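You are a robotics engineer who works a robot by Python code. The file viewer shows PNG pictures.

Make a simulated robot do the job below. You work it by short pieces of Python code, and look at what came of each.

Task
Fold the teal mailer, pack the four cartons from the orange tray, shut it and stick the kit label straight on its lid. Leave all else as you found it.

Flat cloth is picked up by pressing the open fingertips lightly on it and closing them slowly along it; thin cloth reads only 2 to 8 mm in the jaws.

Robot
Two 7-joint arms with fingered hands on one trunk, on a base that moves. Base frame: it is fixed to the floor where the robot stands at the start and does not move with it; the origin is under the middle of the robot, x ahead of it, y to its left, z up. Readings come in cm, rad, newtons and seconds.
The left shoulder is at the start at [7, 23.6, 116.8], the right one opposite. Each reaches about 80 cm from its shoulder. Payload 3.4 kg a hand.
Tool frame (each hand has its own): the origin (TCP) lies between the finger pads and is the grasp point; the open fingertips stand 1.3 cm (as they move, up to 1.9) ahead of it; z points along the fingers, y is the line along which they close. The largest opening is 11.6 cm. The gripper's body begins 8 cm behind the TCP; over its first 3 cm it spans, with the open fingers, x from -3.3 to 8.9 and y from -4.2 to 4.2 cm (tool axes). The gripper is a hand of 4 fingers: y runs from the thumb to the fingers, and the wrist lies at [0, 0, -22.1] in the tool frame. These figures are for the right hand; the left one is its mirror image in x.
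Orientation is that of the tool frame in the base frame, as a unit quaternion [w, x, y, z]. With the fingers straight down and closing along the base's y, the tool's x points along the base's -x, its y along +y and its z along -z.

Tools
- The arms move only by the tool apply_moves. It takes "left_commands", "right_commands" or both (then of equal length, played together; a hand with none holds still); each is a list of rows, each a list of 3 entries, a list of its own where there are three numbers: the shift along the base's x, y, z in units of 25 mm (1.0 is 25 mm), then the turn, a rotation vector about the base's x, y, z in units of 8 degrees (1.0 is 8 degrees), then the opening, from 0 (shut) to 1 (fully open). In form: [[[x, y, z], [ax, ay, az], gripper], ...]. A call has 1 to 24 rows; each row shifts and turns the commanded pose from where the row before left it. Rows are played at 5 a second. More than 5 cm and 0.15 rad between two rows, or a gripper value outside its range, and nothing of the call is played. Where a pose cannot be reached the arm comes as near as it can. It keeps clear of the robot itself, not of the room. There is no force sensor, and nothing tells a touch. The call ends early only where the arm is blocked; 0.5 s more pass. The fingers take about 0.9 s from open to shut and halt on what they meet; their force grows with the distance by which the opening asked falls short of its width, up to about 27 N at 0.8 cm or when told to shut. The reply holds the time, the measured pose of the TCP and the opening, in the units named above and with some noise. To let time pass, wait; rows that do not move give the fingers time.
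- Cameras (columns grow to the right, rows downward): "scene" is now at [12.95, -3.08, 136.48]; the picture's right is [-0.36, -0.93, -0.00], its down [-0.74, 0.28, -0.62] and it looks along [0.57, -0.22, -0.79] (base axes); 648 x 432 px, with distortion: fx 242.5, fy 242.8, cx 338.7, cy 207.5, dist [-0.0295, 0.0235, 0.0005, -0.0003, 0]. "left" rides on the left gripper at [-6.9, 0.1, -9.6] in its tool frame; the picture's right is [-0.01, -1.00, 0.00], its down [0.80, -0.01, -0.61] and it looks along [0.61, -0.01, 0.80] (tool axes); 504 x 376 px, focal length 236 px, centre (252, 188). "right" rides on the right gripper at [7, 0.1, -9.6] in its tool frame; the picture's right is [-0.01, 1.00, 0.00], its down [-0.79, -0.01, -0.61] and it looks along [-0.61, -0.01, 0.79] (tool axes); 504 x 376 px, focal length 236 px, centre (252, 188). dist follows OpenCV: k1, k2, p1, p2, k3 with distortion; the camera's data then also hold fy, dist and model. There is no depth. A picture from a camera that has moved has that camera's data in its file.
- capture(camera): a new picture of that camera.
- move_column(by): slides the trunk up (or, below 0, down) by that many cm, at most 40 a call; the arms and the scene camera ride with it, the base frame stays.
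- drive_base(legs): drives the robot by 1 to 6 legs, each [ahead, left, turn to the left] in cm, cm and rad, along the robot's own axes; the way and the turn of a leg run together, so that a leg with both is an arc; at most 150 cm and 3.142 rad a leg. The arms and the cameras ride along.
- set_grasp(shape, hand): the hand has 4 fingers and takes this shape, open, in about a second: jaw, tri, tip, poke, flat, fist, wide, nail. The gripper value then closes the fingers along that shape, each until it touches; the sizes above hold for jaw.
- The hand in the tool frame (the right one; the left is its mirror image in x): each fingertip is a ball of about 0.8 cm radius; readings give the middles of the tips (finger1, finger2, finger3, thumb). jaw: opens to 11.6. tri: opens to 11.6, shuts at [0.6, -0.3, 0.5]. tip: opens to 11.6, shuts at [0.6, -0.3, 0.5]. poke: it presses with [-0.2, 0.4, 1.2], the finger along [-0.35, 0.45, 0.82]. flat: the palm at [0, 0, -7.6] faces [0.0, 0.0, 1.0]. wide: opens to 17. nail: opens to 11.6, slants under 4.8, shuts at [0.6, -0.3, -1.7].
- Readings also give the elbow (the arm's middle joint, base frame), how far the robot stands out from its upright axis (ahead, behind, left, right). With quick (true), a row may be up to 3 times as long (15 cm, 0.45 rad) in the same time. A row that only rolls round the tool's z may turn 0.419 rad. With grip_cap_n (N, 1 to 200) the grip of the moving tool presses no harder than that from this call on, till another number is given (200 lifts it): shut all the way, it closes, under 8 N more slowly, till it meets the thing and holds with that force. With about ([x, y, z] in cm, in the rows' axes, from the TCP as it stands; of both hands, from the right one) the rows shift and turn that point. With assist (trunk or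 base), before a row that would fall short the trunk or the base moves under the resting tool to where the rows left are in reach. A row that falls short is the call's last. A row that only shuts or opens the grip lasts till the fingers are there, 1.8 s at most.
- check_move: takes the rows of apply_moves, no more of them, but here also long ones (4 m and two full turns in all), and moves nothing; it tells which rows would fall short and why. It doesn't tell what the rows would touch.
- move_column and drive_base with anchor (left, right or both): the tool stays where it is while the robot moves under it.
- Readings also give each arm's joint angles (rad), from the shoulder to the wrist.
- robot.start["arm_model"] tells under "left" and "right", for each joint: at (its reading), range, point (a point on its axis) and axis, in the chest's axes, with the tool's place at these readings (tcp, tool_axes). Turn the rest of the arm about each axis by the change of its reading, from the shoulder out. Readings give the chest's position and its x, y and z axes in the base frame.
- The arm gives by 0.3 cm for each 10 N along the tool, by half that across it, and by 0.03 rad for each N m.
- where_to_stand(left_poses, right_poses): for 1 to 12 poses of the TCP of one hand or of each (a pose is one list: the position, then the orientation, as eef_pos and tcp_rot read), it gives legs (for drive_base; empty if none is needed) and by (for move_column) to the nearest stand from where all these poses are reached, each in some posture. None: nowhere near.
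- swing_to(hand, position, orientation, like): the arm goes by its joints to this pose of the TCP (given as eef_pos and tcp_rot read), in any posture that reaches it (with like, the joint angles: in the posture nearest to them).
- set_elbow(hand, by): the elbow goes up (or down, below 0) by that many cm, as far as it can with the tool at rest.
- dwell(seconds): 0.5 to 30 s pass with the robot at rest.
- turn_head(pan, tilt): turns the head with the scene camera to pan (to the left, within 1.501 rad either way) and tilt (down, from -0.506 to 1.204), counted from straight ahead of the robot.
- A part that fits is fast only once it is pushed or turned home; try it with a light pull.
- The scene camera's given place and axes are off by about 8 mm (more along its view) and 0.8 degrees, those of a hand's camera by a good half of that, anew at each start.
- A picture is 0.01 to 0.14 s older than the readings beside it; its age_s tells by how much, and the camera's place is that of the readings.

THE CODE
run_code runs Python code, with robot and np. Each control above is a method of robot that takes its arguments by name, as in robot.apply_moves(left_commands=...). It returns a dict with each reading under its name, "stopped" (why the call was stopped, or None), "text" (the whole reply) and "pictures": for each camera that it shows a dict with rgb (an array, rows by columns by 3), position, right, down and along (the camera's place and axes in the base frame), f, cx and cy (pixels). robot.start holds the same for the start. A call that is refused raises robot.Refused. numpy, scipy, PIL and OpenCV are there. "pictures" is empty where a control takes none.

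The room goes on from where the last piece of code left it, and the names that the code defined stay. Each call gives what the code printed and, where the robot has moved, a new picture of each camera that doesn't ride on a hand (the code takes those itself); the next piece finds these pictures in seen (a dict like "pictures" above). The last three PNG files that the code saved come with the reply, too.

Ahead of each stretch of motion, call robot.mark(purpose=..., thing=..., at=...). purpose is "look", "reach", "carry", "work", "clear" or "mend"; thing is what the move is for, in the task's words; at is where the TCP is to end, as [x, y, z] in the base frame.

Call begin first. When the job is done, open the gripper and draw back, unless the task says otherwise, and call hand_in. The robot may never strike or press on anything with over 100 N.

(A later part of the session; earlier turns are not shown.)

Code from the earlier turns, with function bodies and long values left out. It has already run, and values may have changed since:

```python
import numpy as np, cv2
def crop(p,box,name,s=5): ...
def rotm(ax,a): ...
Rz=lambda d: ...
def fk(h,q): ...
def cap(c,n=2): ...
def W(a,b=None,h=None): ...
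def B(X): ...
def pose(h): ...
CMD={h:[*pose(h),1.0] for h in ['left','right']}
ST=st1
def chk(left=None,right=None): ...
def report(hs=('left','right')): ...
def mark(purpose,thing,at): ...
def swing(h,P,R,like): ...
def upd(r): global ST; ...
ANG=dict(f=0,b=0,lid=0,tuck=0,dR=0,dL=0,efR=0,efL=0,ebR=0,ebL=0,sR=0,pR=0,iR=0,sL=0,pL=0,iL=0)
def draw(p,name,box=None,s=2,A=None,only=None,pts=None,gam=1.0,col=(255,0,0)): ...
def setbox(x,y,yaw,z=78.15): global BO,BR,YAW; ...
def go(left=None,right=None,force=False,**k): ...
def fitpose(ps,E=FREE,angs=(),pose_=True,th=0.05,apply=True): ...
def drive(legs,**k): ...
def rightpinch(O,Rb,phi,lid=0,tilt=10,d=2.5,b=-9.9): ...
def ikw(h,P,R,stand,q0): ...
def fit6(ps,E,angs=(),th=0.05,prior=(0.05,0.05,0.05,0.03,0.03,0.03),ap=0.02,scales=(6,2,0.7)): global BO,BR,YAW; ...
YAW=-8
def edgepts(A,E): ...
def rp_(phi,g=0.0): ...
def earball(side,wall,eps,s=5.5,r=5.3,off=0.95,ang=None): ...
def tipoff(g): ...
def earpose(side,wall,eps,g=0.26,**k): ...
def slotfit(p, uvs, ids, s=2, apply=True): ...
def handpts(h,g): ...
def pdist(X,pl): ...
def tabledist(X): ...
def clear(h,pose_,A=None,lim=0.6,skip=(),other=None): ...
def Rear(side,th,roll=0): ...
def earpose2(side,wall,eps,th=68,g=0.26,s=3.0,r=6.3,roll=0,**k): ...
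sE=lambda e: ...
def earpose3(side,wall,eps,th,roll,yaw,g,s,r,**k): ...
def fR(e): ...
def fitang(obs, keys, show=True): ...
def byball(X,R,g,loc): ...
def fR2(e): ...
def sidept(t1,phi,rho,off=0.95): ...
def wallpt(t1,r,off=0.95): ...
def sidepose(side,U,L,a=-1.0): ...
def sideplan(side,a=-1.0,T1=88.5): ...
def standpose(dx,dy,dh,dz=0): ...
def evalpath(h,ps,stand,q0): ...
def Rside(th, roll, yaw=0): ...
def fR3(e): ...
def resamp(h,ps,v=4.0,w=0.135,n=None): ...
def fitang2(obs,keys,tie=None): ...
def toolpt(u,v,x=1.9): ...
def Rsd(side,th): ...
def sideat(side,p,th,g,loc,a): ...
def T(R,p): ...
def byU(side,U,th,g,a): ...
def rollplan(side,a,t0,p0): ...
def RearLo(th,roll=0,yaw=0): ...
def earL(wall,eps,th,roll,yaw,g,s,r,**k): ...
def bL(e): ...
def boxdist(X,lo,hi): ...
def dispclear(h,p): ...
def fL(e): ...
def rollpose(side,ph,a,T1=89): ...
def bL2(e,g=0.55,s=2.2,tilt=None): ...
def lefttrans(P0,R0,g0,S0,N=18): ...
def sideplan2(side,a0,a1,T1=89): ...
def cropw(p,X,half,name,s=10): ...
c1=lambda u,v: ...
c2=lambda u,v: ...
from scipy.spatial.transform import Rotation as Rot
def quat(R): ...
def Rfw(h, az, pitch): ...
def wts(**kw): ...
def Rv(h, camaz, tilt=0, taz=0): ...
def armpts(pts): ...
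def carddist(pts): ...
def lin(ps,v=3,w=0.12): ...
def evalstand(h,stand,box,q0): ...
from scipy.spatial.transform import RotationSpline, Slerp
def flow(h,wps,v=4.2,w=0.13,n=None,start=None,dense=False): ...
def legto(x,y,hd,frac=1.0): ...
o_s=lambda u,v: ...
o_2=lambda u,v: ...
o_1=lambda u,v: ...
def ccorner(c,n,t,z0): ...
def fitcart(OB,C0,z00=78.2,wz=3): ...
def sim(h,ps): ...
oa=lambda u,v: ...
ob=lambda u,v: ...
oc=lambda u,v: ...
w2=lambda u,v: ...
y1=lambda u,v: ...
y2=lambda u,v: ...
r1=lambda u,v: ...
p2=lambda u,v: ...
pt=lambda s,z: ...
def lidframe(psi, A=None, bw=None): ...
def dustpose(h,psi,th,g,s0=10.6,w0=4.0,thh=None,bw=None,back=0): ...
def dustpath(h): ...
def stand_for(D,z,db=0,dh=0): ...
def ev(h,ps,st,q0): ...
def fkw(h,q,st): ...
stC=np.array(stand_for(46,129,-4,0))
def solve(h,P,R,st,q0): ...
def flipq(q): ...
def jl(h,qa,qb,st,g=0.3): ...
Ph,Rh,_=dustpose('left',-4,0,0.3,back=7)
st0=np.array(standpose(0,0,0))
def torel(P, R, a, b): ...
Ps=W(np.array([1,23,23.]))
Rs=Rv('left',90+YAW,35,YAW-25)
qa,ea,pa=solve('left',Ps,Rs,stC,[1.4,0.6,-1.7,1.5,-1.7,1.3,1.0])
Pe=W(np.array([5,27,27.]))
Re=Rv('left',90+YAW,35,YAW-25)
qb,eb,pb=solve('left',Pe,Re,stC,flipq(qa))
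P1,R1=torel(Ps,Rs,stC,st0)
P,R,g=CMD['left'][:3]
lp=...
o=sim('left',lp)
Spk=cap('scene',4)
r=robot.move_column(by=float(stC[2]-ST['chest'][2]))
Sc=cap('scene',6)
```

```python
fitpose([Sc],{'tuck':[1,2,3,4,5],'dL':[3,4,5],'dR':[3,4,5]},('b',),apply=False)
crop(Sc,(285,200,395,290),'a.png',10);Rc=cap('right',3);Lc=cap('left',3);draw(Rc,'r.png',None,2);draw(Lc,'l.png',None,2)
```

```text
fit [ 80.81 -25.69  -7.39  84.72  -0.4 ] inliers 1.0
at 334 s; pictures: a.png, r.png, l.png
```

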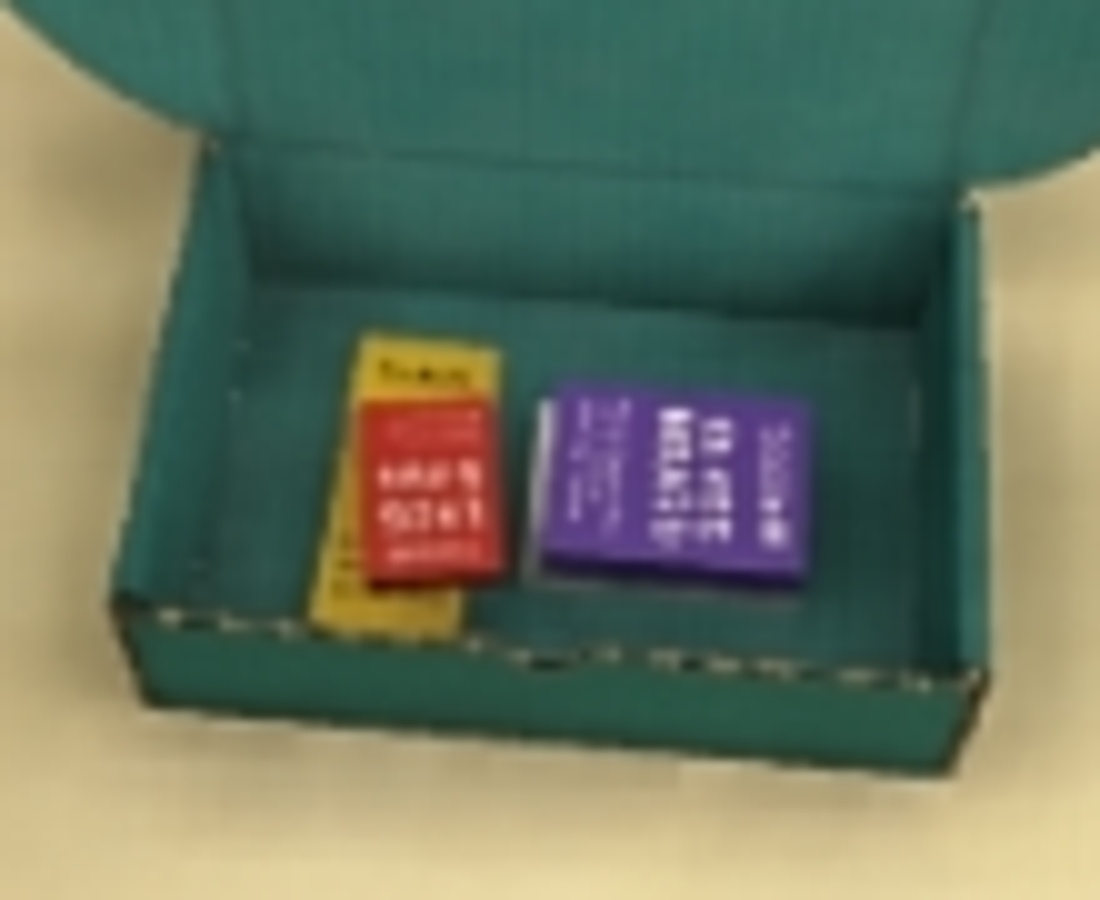

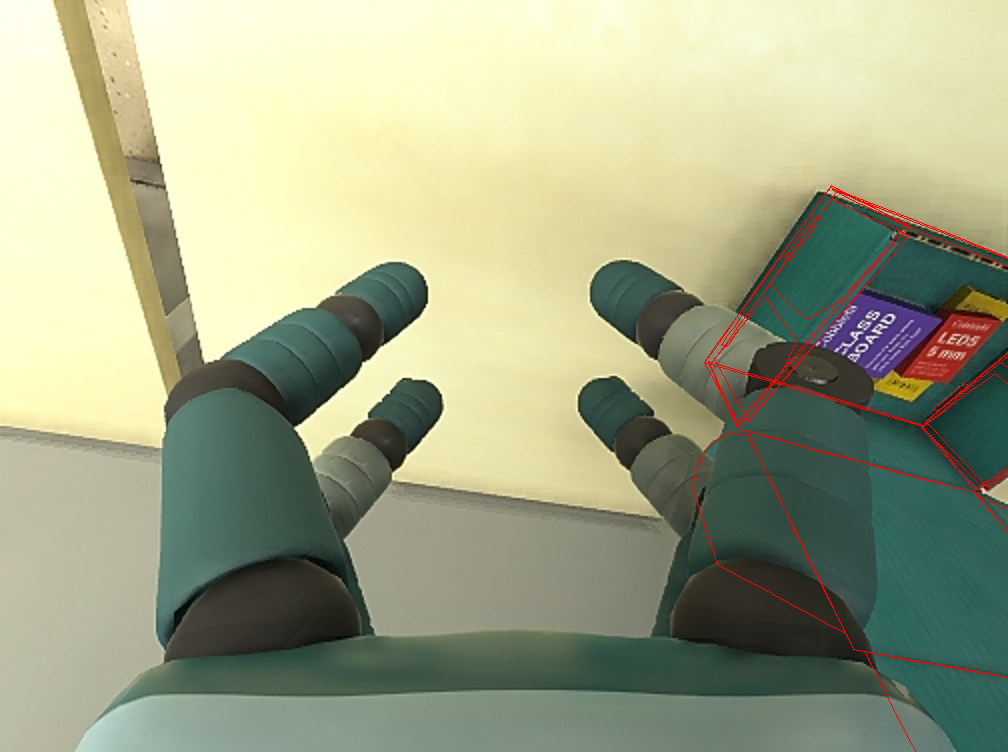

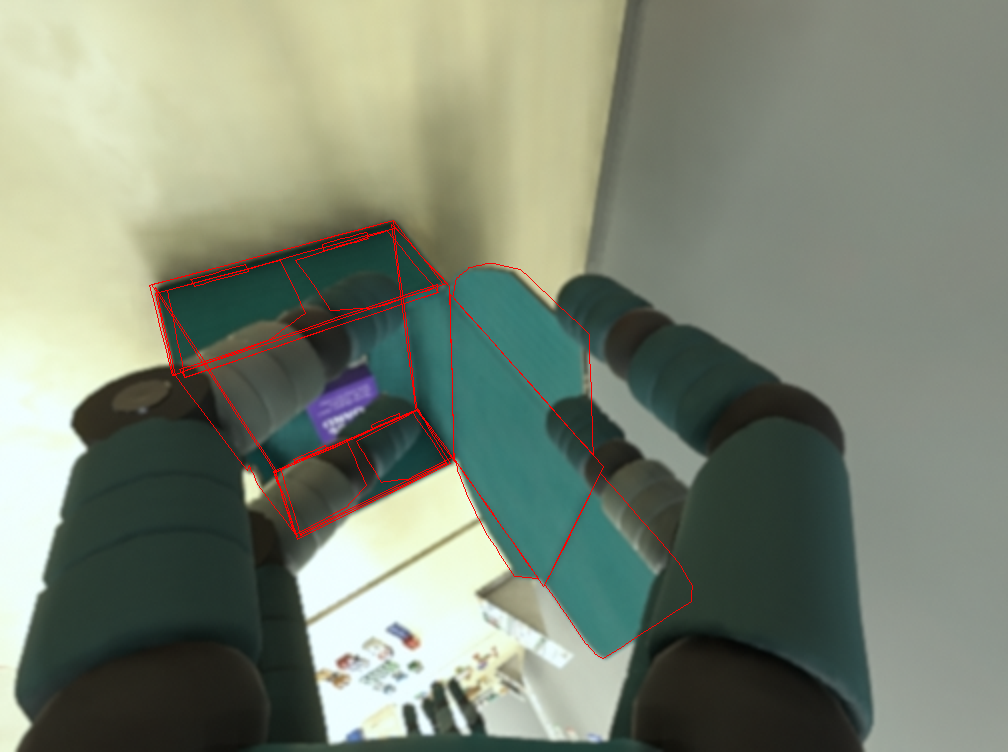

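```python
setbox(81.15,-25.7,-7.7)
st=np.array(standpose(0,0,0));qa=ST['left_q'];qb,eb,pb=solve('left',Pe,Re,st,flipq(qa));print(qb.round(2),jl('left',qa,qb,st))
mark('reach','teal mailer left dust flap',Pe)
swing('left',Pe,Re,[float(x) for x in qb])
report()
```

```text
[ 1.35  1.46 -1.52  2.04  1.35 -0.83 -2.5 ] (np.float64(16.1), 6.13, [[1.0, 23.0, 23.0], [2.0, 14.0, 31.0], [9.0, 17.0, 39.0], [13.0, 26.0, 35.0], [5.0, 27.0, 27.0]])
None
left box [ 5.43 27.22 27.  ] err [ 0.18  0.07 -0.  ] [-0.1 -0.   0.1] w 3.58 q [ 1.29  1.46 -1.47  2.04  1.35 -0.82 -2.5 ] elb [ 55.  25. 128.]
   tips(box) [[3.61, 28.74, 24.93], [3.27, 25.16, 25.71], [7.68, 25.45, 28.46], [7.87, 29.12, 27.51]]
left box [ 5.43 27.22 27.  ] err [ 0.18  0.07 -0.  ] [-0.1 -0.   0.1] w 3.58 q [ 1.29  1.46 -1.47  2.04  1.35 -0.82 -2.5 ] elb [ 55.  25. 128.]
   tips(box) [[3.61, 28.74, 24.93], [3.27, 25.16, 25.71], [7.68, 25.45, 28.46], [7.87, 29.12, 27.51]]
right box [ -3.04 -33.25  23.22] err [ 0.   -0.04 -0.01] [ 0. -0.  0.] w 4.02 q [ 0.77  1.09 -0.81  1.96  1.25 -1.71 -1.19] elb [ 46. -72. 120.]
   tips(box) [[-5.71, -31.14, 22.76], [-2.15, -30.08, 22.73], [-0.31, -35.33, 22.78], [-3.99, -36.48, 22.77]]
at 338 s; pictures: scene
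```

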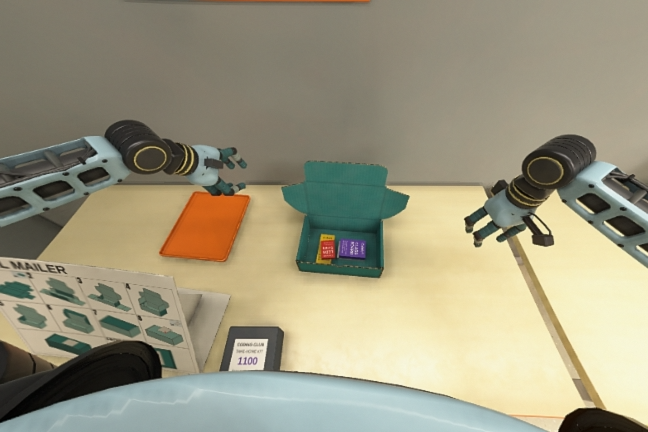

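```python
mark('look','wall above the teal mailer',CMD['left'][0])
r=robot.turn_head(pan=0.1,tilt=0.62);upd(r)
Su=cap('scene',4);crop(Su,(0,0,648,432),'a.png',2)
```

```text
at 339 s; pictures: scene, a.png
```

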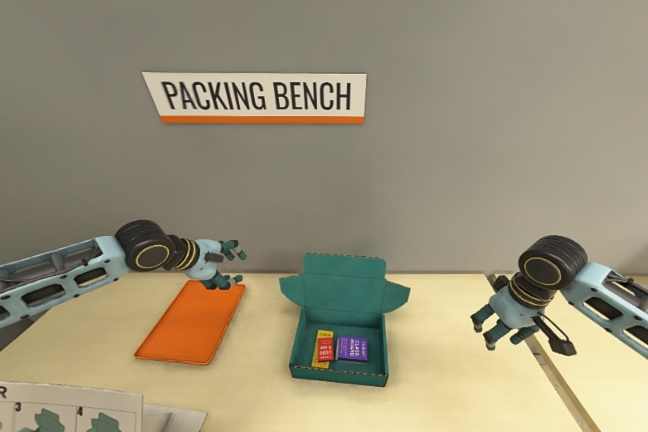

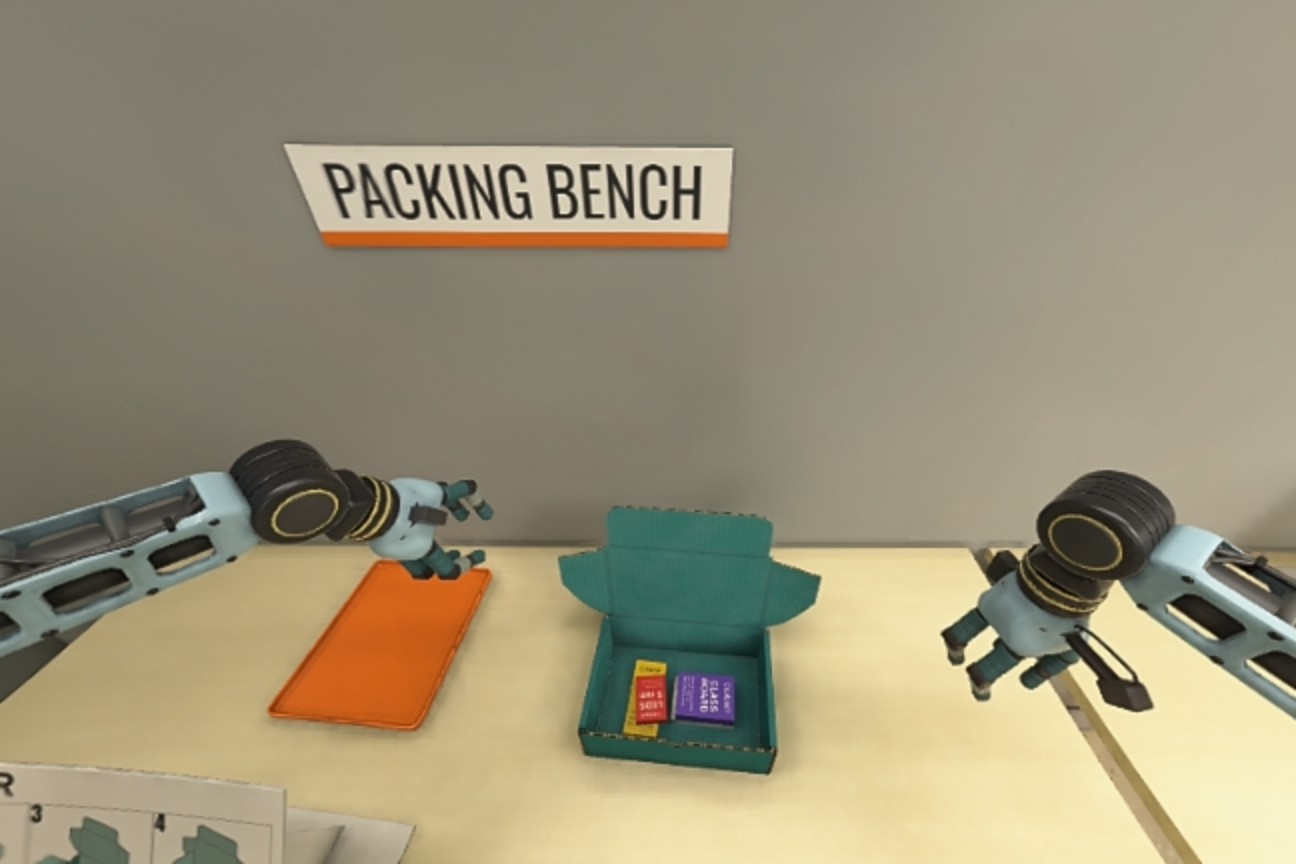

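```python
HL=dustpose('left',-4,0,0.3,back=5,w0=4.3);HR=dustpose('right',-4,0,0.3,back=5,w0=4.3)
lp=flow('left',[(W(np.array([8.5,19,26])),rotm(np.array([0,0,1.]),0)@Slerp([0,1],Rot.from_matrix([CMD['left'][1],HL[1]]))(0.75).as_matrix(),0.3),HL])
rp=flow('right',[(W(np.array([7.5,-20,25.5])),Slerp([0,1],Rot.from_matrix([CMD['right'][1],HR[1]]))(0.8).as_matrix(),0.3),HR],w=0.14)
n=max(len(lp),len(rp));print(len(lp),len(rp))
lp=flow('left',[(W(np.array([8.5,19,26])),Slerp([0,1],Rot.from_matrix([CMD['left'][1],HL[1]]))(0.75).as_matrix(),0.3),HL],n=n)
for h,ps in (('left',lp),('right',rp)):
    o=sim(h,ps+dustpath(h)[1:]);print(h,max(x[1] for x in o).round(3),o[n-1][0].round(2),o[-3][0].round(2),min(carddist(x[3]) for x in o).round(1),[clear(h,p,lim=1.0) for p in ps])
chk(left=lp,right=rp)
```

```text
7 10
left 0.0 [ 1.44  0.56 -1.54  1.23  1.52 -1.56 -2.46] [ 0.89  0.81 -1.88  2.1  -0.26 -1.34  0.4 ] 6.0 [[], [], [], [], [], [], [], [], [], []]
right 0.0 [ 1.21  0.3  -1.12  1.11  1.16 -1.76 -2.44] [ 0.47  0.59 -1.43  1.98 -0.38 -1.35  0.06] 41.4 [[], [], [], [], [], [], [], [], [], []]
check: every row is in reach
left fingertips at the last pose, as now bent (base frame): [[90.3, -9.5, 101.7], [89.7, -13.2, 101.7], [94.8, -13.9, 101.3], [95.3, -10.1, 101.3]]
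right fingertips at the last pose, as now bent (base frame): [[85.3, -43.8, 101.7], [85.8, -40.0, 101.6], [91.3, -40.8, 101.2], [90.8, -44.6, 101.2]]
at 339 s; pictures: scene
```

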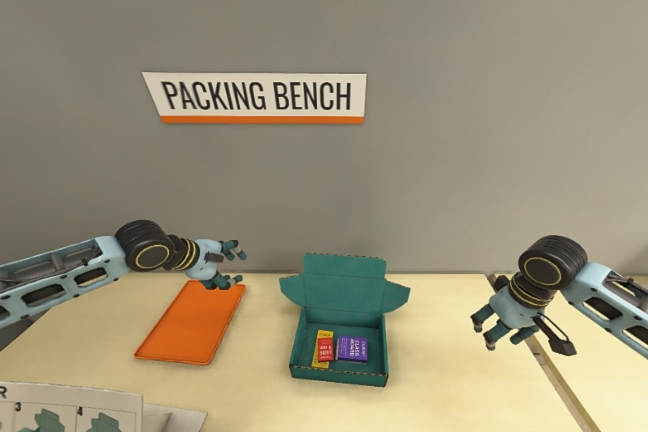

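```python
mark('reach','teal mailer dust flaps',HL[0])
go(left=lp,right=rp)
Rc=cap('right',4);Lc=cap('left',4);Sc2=cap('scene',4);draw(Rc,'r.png',None,2);draw(Lc,'l.png',None,2)
```

```text
t 342.1 chest [ 35.43 -22.77 129.44]
left box [ 9.5  15.43 23.66] err [ 0.06  0.02 -0.07] [0.2 0.3 0.2] w 3.58 q [ 1.42  0.58 -1.5   1.26  1.5  -1.58 -2.44] elb [ 71.   8. 126.]
   tips(box) [[6.94, 17.25, 23.49], [6.85, 13.57, 23.4], [12.03, 13.55, 23.06], [11.92, 17.35, 23.11]]
right box [  9.39 -15.27  23.67] err [-0.02  0.13 -0.07] [ 0.1  0.2 -0.3] w 3.59 q [ 1.2   0.3  -1.1   1.14  1.15 -1.78 -2.42] elb [ 63. -57. 121.]
   tips(box) [[6.73, -17.18, 23.48], [6.77, -13.4, 23.53], [11.85, -13.4, 23.02], [12.0, -17.2, 23.04]]
at 342 s; pictures: scene, r.png, l.png
```

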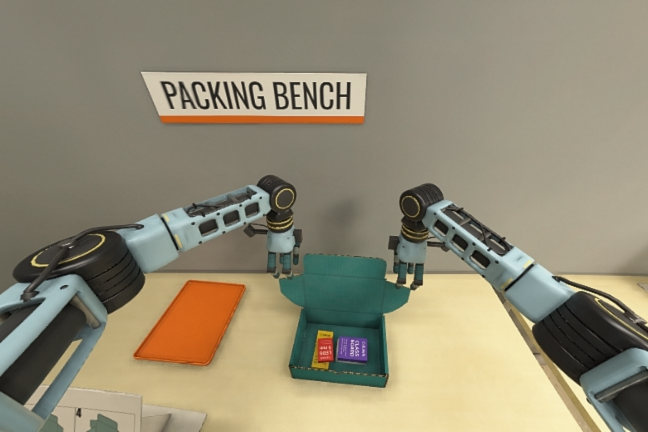

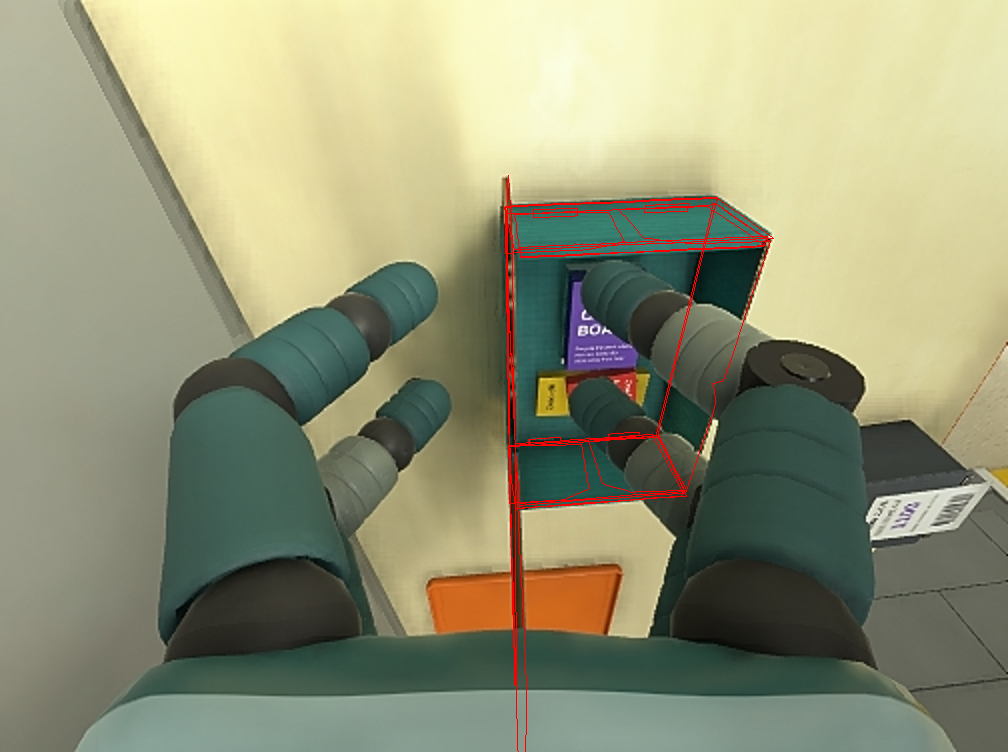

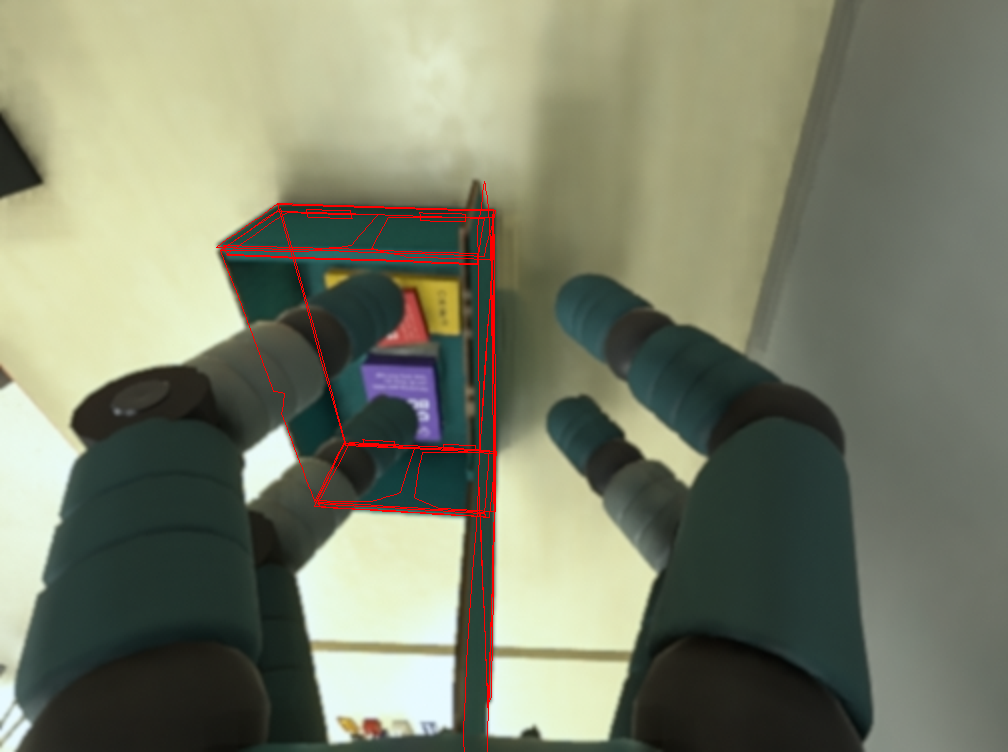

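```python
setbox(81.08,-25.7,-7.4)
def dp(h,*a,**k):
    k.setdefault('w0',4.05);return dustpose(h,*a,**k)
mark('reach','teal mailer dust flaps',dp('left',-4,0,0)[0])
mk=lambda h:[dp(h,-4,0,0.3,back=3.6,w0=4.25),dp(h,-4,0,0.25,back=1.2,w0=4.1),dp(h,-4,0,0.2),dp(h,-4,0,0.0)]
go(left=mk('left'),right=mk('right'))
Rc=cap('right',2);Lc=cap('left',2);draw(Rc,'r.png',None,2);draw(Lc,'l.png',None,2)
```

```text
t 344.7 chest [ 35.41 -22.76 129.44]
left box [ 9.26 15.19 18.68] err [ 0.17  0.02 -0.07] [ 0.1  0.2 -0. ] w 0.54 q [ 1.33  0.56 -1.52  1.24  1.45 -1.49 -2.45] elb [ 71.   8. 124.]
   tips(box) [[8.6, 17.07, 18.29], [8.54, 13.29, 18.67], [9.99, 13.27, 18.46], [9.88, 17.11, 18.36]]
right box [  8.83 -15.05  18.69] err [-0.25  0.13 -0.06] [ 0.1  0.3 -0. ] w 0.26 q [ 1.12  0.29 -1.14  1.11  1.1  -1.68 -2.45] elb [ 62. -56. 119.]
   tips(box) [[8.17, -16.95, 18.33], [8.42, -13.18, 18.37], [9.69, -13.17, 18.47], [9.36, -16.89, 18.23]]
at 345 s; pictures: scene, r.png, l.png
```

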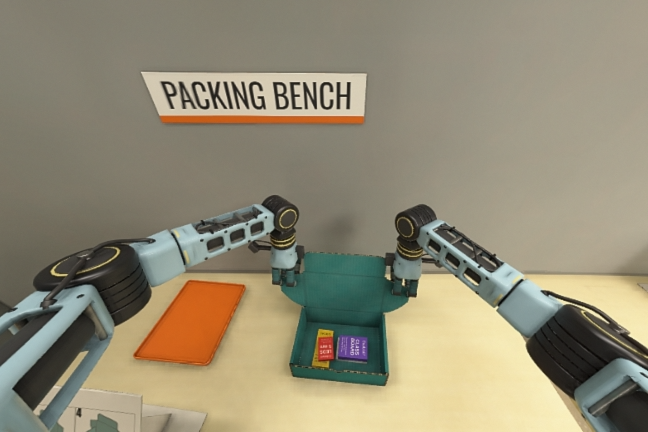

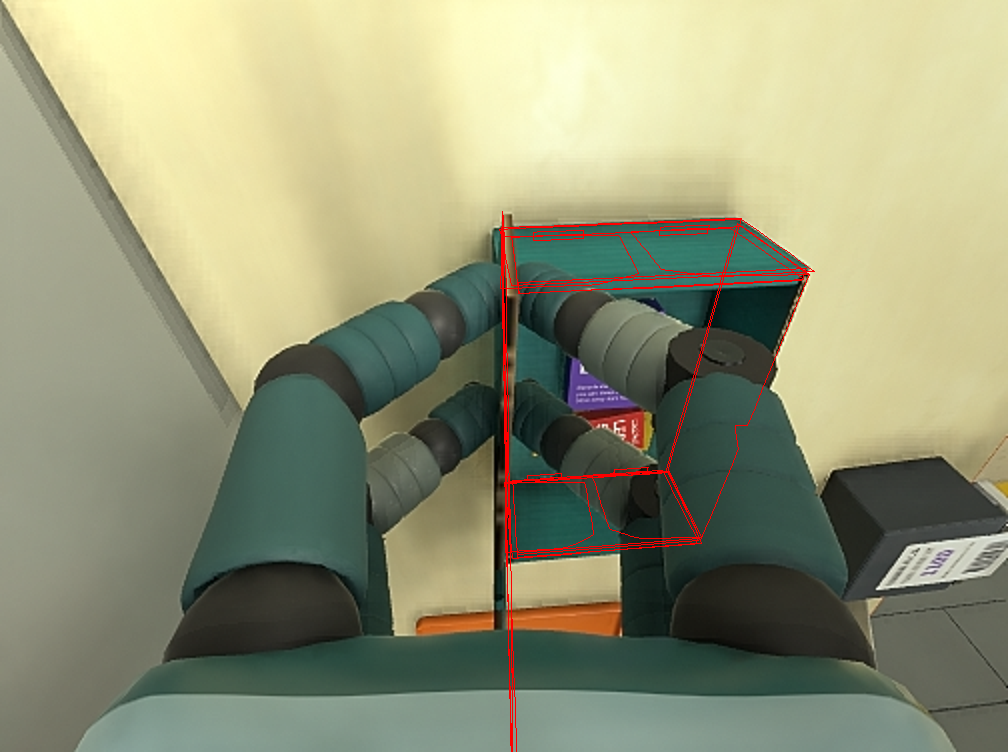

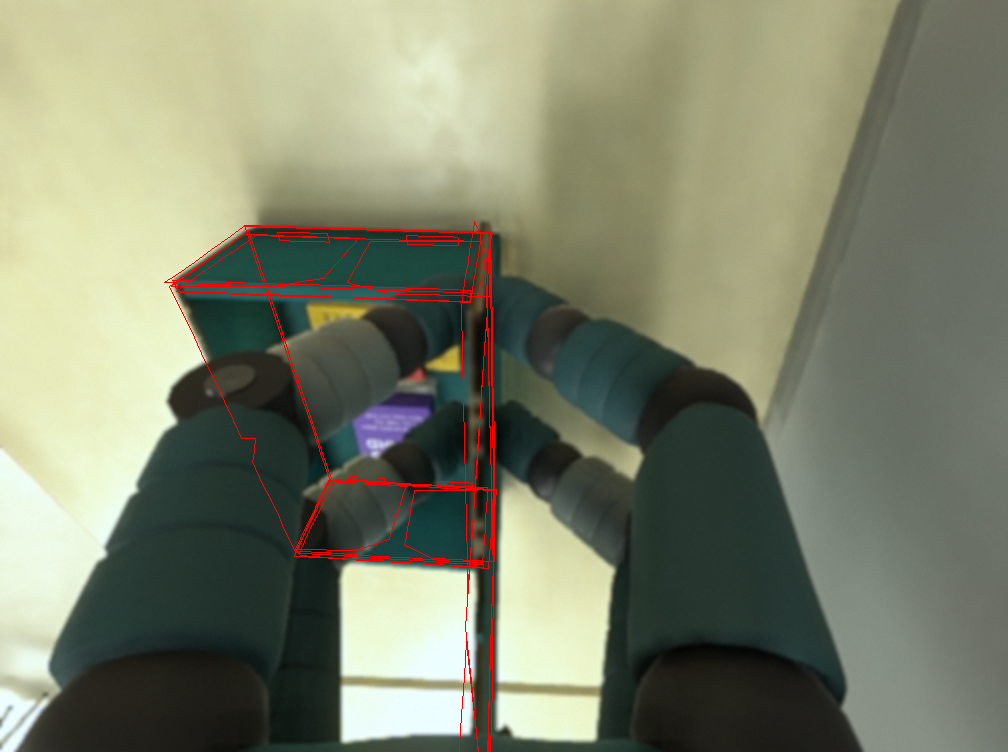

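```python
mark('work','teal mailer dust flaps',dp('left',-4,96,0)[0])
ts=[3,8,14,21,28,35,42,48]
go(left=[dp('left',-4,t,0) for t in ts],right=[dp('right',-4,t,0) for t in ts])
ANG['dL']=ANG['dR']=46
Rc=cap('right',2);Lc=cap('left',2);draw(Rc,'r.png',None,2);draw(Lc,'l.png',None,2);Sx=cap('scene',3);draw(Sx,'s.png',(250,220,440,400),5)
```

```text
t 346.9 chest [ 35.28 -22.76 129.06]
left box [ 6.19 13.81 18.94] err [ 0.11 -0.01 -0.01] [-0.  -0.2 -0. ] w 0.54 q [ 1.32  0.63 -1.52  1.43  1.43 -1.5  -1.49] elb [ 70.  10. 124.]
   tips(box) [[4.35, 14.69, 18.76], [7.08, 12.07, 18.78], [8.0, 12.97, 18.69], [5.21, 15.52, 18.72]]
right box [  5.93 -13.8   19.  ] err [-0.15  0.03  0.04] [ 0.4 -0.1  0.1] w 0.25 q [ 1.03  0.33 -1.06  1.3   1.05 -1.76 -1.52] elb [ 61. -57. 117.]
   tips(box) [[4.08, -14.6, 18.71], [7.04, -12.26, 18.57], [7.83, -13.13, 18.72], [4.92, -15.45, 18.64]]
at 347 s; pictures: scene, r.png, l.png, s.png
```

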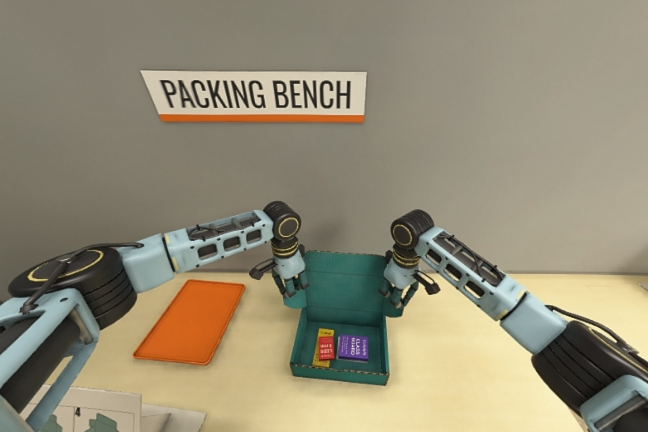

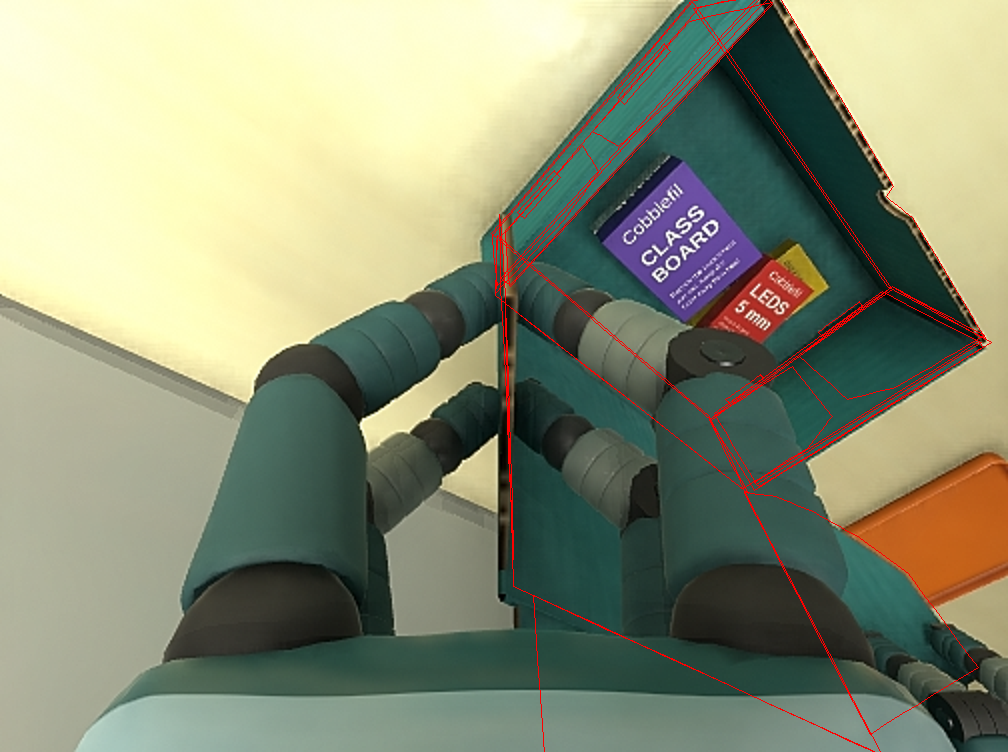

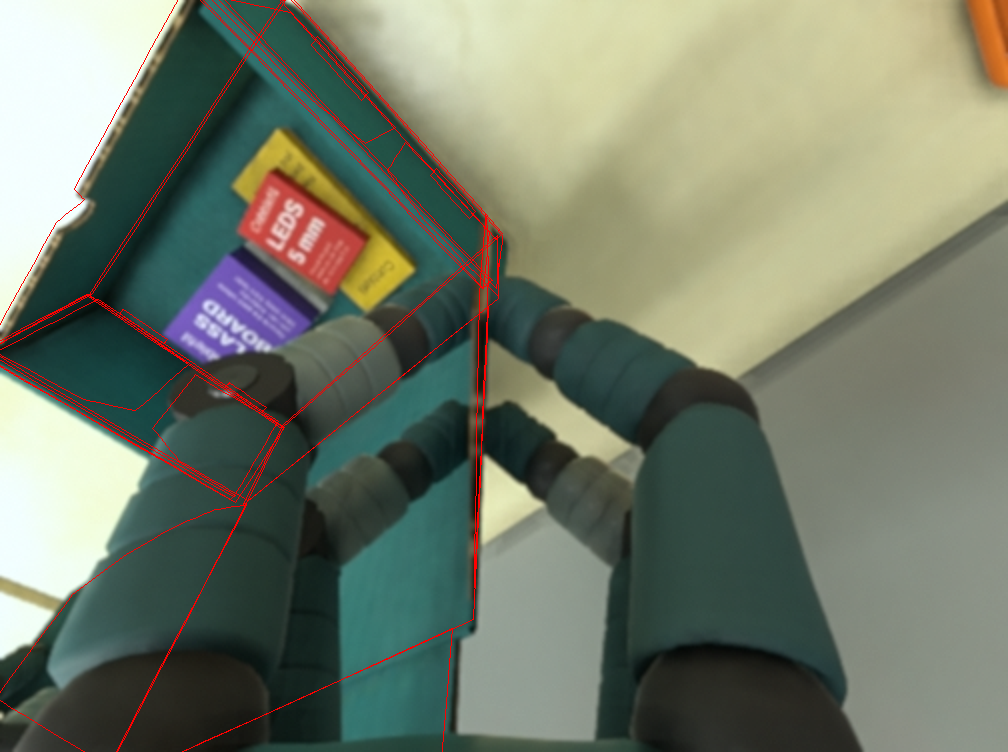

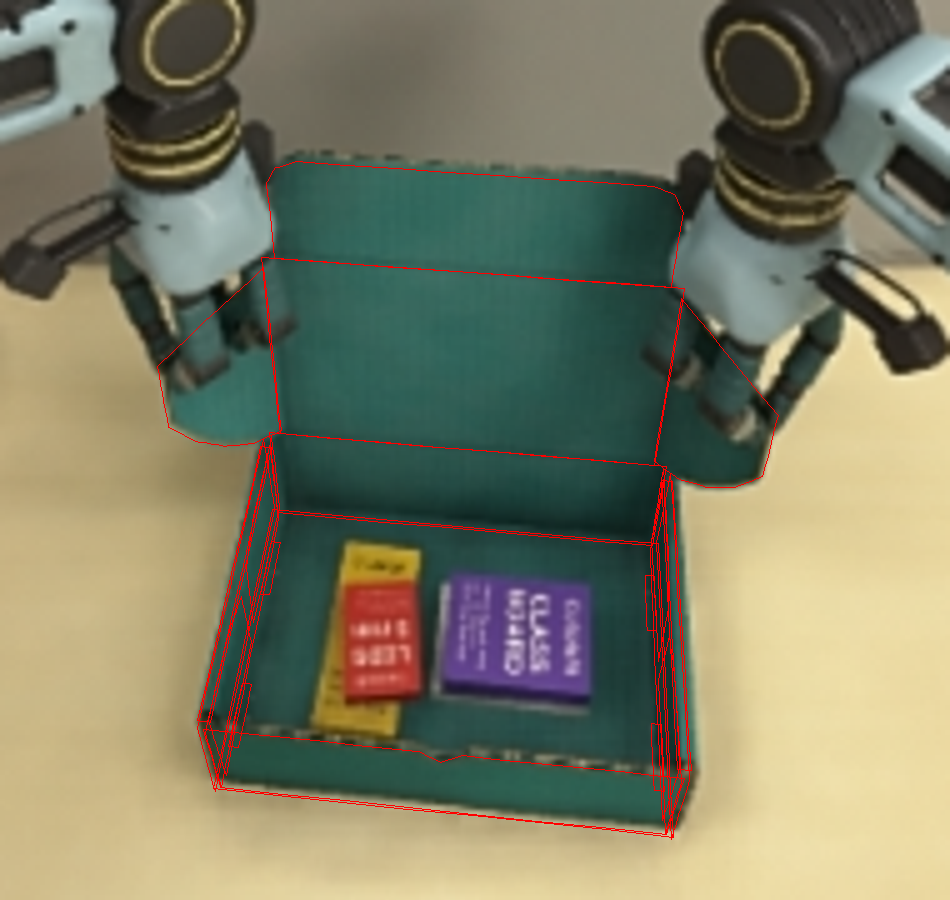

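```python
ts=[52,59,66,73,80,87,92,95.5]
go(left=[dp('left',-4,t,0) for t in ts],right=[dp('right',-4,t,0) for t in ts])
ANG['dL']=ANG['dR']=94
Rc=cap('right',3);Lc=cap('left',3);draw(Rc,'r.png',None,2);draw(Lc,'l.png',None,2);Sx=cap('scene',3);draw(Sx,'s.png',(250,220,440,400),5)
```

```text
t 348.8 chest [ 35.28 -22.76 129.08]
left box [ 5.06 10.65 19.08] err [-0.01 -0.06  0.05] [-0.1  0.4 -0.4] w 0.6 q [ 1.3   0.57 -1.49  1.45  1.41 -1.52 -0.59] elb [ 71.   8. 123.]
   tips(box) [[3.17, 9.97, 18.89], [6.93, 10.13, 18.84], [6.85, 11.31, 18.85], [3.24, 11.23, 18.92]]
right box [  4.97 -10.8   18.88] err [-0.1  -0.07 -0.15] [ 0.1 -0.   0.5] w 0.26 q [ 0.97  0.22 -0.97  1.3   0.93 -1.82 -0.67] elb [ 61. -54. 115.]
   tips(box) [[3.11, -10.0, 18.6], [6.91, -10.49, 18.36], [6.8, -11.69, 18.51], [3.06, -11.2, 18.6]]
at 349 s; pictures: scene, r.png, l.png, s.png
```

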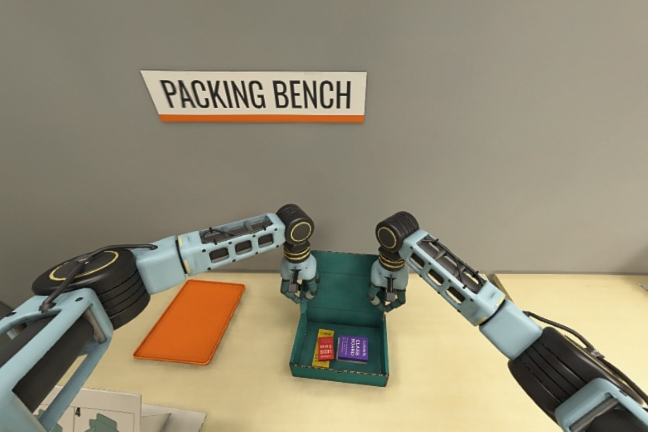

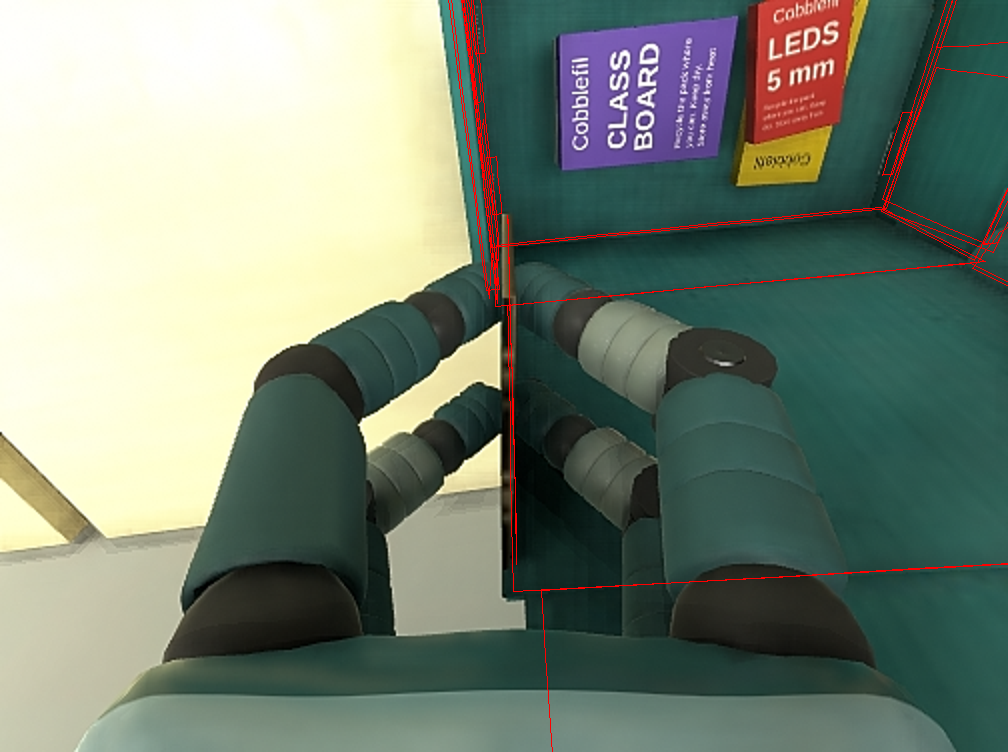

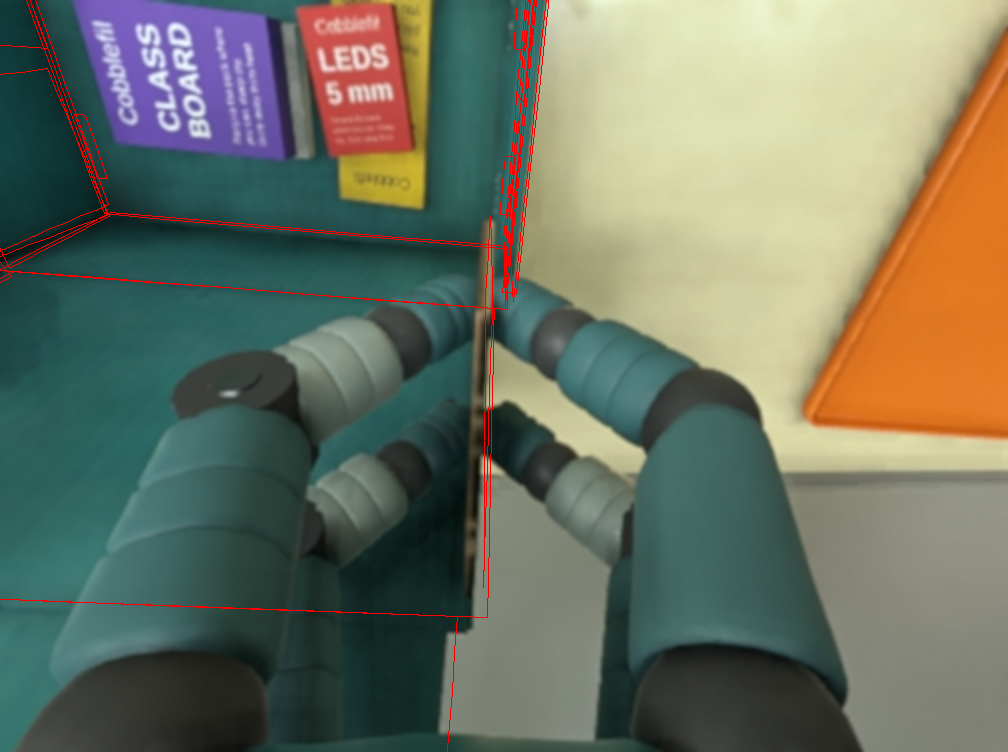

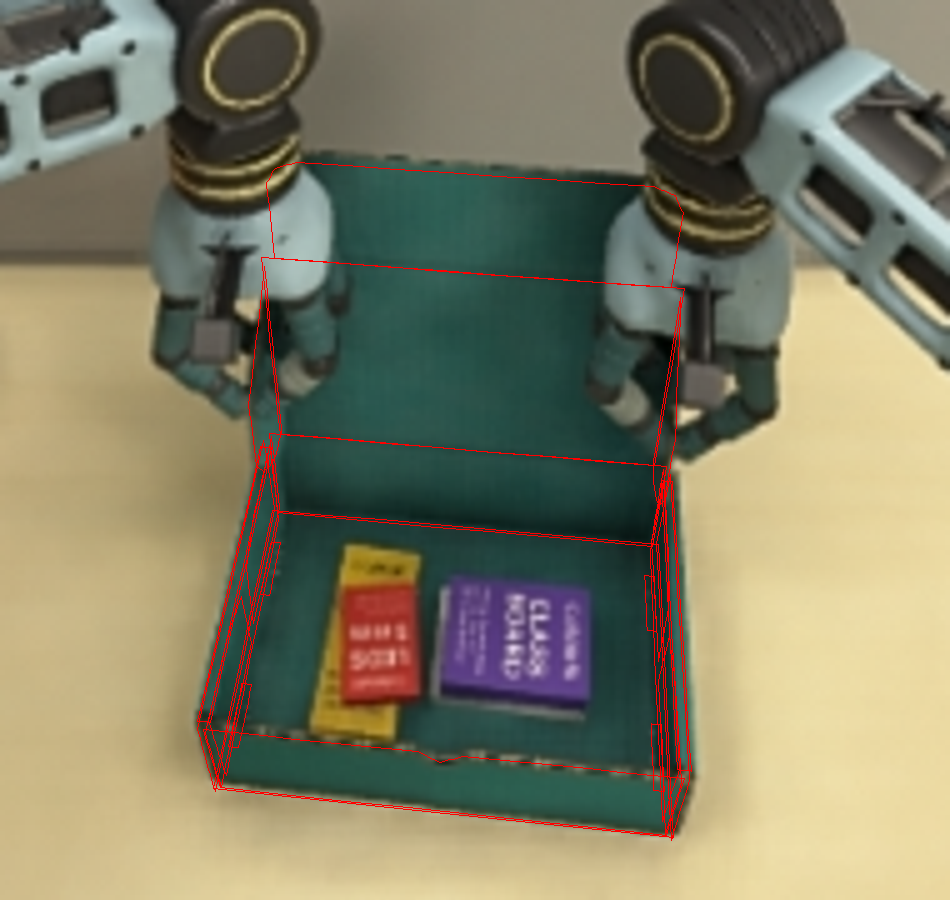

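```python
psi=[-2,2,7,13,19,25,31,37,43,48,52,54]
def lidrows(h,psi): return [dp(h,p,95.5,0) for p in psi]
st=np.array(standpose(0,0,0))
def swivel(h,q,dz,st):
    # posture with the elbow dz higher, same tool pose
    P,R=fkw(h,q,st);q=np.array(q);z0=ikw(h,P,R,st,q)[3][3][2]
    for i in range(200):
        J=np.zeros((6,7));r0=fk(h,q)
        for j in range(7):
            d=q.copy();d[j]+=1e-4;r=fk(h,d);J[:3,j]=(r[0]-r0[0])/1e-4;J[3:,j]=Rot.from_matrix(r[1]@r0[1].T).as_rotvec()/1e-4*20
        n=np.linalg.svd(J)[2][-1];up=(fk(h,q+1e-3*n)[2][3][2]-r0[2][3][2]);n=n*np.sign(up)*np.sign(dz)
        q,e,a,pts=ikw(h,P,R,st,q+0.03*n)
        if abs(pts[3][2]-z0)>=abs(dz) or abs(up)<5e-4: break
    return q,pts[3]
for dz in (0,4,7,10):
    q0=ST['left_q'] if dz==0 else swivel('left',ST['left_q'],dz,st)[0]
    Q,E,C,EL=ev('left',lidrows('left',psi)+[dp('left',54,95.5,0.2,back=k) for k in (3,6)],st,q0);print(dz,np.round(q0,2),E.max().round(2),C.round(0),Q[11].round(2),EL[11].round(0))
Q,E,C,EL=ev('right',lidrows('right',psi),st,ST['right_q']);print(E.max().round(2),Q[-1].round(2),EL[-1].round(0))
A=dict(ANG);A.update(lid=58.5,dL=95,dR=95);print(clear('left',dp('left',54,95.5,0),A,lim=0.8))
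```

```text
0 [ 1.3   0.57 -1.49  1.45  1.41 -1.52 -0.59] 0.0 [19. 19. 18. 18. 16. 15. 13. 11.  9.  7.  6.  5.  6.  7.] [ 0.87  0.81 -1.87  2.1  -0.29 -1.35  0.39] [ 63.  15. 115.]
4 [ 1.52  0.56 -1.79  1.45  1.61 -1.36 -0.58] 0.0 [23. 23. 23. 22. 20. 18. 16. 14. 12. 10.  9.  8.  8.  9.] [ 1.13  0.72 -2.15  2.1  -0.2  -1.4   0.58] [ 67.  13. 118.]
7 [ 1.65  0.52 -1.99  1.45  1.75 -1.25 -0.6 ] 0.0 [26. 26. 26. 24. 23. 21. 18. 16. 14. 12. 11. 10. 10. 11.] [ 1.28  0.63 -2.32  2.1  -0.12 -1.42  0.72] [ 69.  11. 121.]
10 [ 1.79  0.45 -2.19  1.45  1.92 -1.13 -0.63] 0.0 [28. 28. 28. 27. 25. 23. 20. 18. 16. 15. 13. 13. 13. 13.] [ 1.43  0.49 -2.48  2.1  -0.03 -1.44  0.88] [ 71.   7. 123.]
0.0 [ 0.47  0.59 -1.44  1.98 -0.41 -1.34  0.06] [ 48. -61. 108.]
[(-0.22, 'tipo+', 'dL'), (-0.19, 'tipc+', 'dL'), (-0.09, 'tipc-', 'dL'), (-0.06, 'tipo-', 'dL'), (0.06, 'palm', 'tuck'), (0.34, 'fino+', 'lid'), (0.34, 'fino+', 'tuck'), (0.41, 'fino+', 'dL'), (0.44, 'finc+', 'dL'), (0.5, 'tipc-', 'iL'), (0.54, 'finc-', 'dL'), (0.57, 'fino-', 'dL'), (0.59, 'tipc-', 'pL'), (0.63, 'tipc-', 'sL')]
at 349 s; pictures: none, as the robot has not moved
```

```python
mark('work','teal mailer lid',dp('left',54,95.5,0)[0])
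r=robot.set_elbow(hand='left',by=9);upd(r);report(('left',))
psi=[-2,2,7,13,19,25,29,31]
go(left=lidrows('left',psi),right=lidrows('right',psi))
ANG['lid']=31+4.5
Rc=cap('right',3);Lc=cap('left',3);draw(Rc,'r.png',None,2,only=['dR','lid','base','f']);draw(Lc,'l.png',None,2,only=['dL','lid','base','f']);Sx=cap('scene',3);draw(Sx,'s.png',(250,220,440,420),5,only=['dL','dR','lid','base','f','tuck'])
```

```text
left box [ 4.91 10.6  18.94] err [-0.16 -0.09 -0.09] [-0.1  0.2 -0.3] w 0.6 q [ 1.75  0.47 -2.15  1.45  1.87 -1.15 -0.61] elb [ 72.   6. 132.]
   tips(box) [[3.02, 9.92, 18.74], [6.79, 10.08, 18.7], [6.7, 11.26, 18.71], [3.09, 11.17, 18.77]]
t 352.3 chest [ 35.16 -22.81 128.98]
left box [-0.8  10.71 15.15] err [-0.   -0.    0.02] [-0.   0.3 -0.2] w 0.59 q [ 1.61  0.72 -2.21  2.15  0.62 -1.1   0.35] elb [ 70.  13. 128.]
   tips(box) [[-2.24, 10.02, 13.9], [0.87, 10.19, 16.03], [0.79, 11.37, 15.98], [-2.33, 11.27, 13.91]]
right box [ -0.95 -10.72  15.01] err [-0.15  0.02 -0.12] [0.2 0.2 0. ] w 0.28 q [ 0.65  0.55 -1.21  2.02  0.3  -1.52 -0.25] elb [ 52. -61. 110.]
   tips(box) [[-2.35, -10.0, 13.82], [0.95, -10.42, 15.69], [0.75, -11.63, 15.75], [-2.39, -11.18, 13.81]]
at 352 s; pictures: scene, r.png, l.png, s.png
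```

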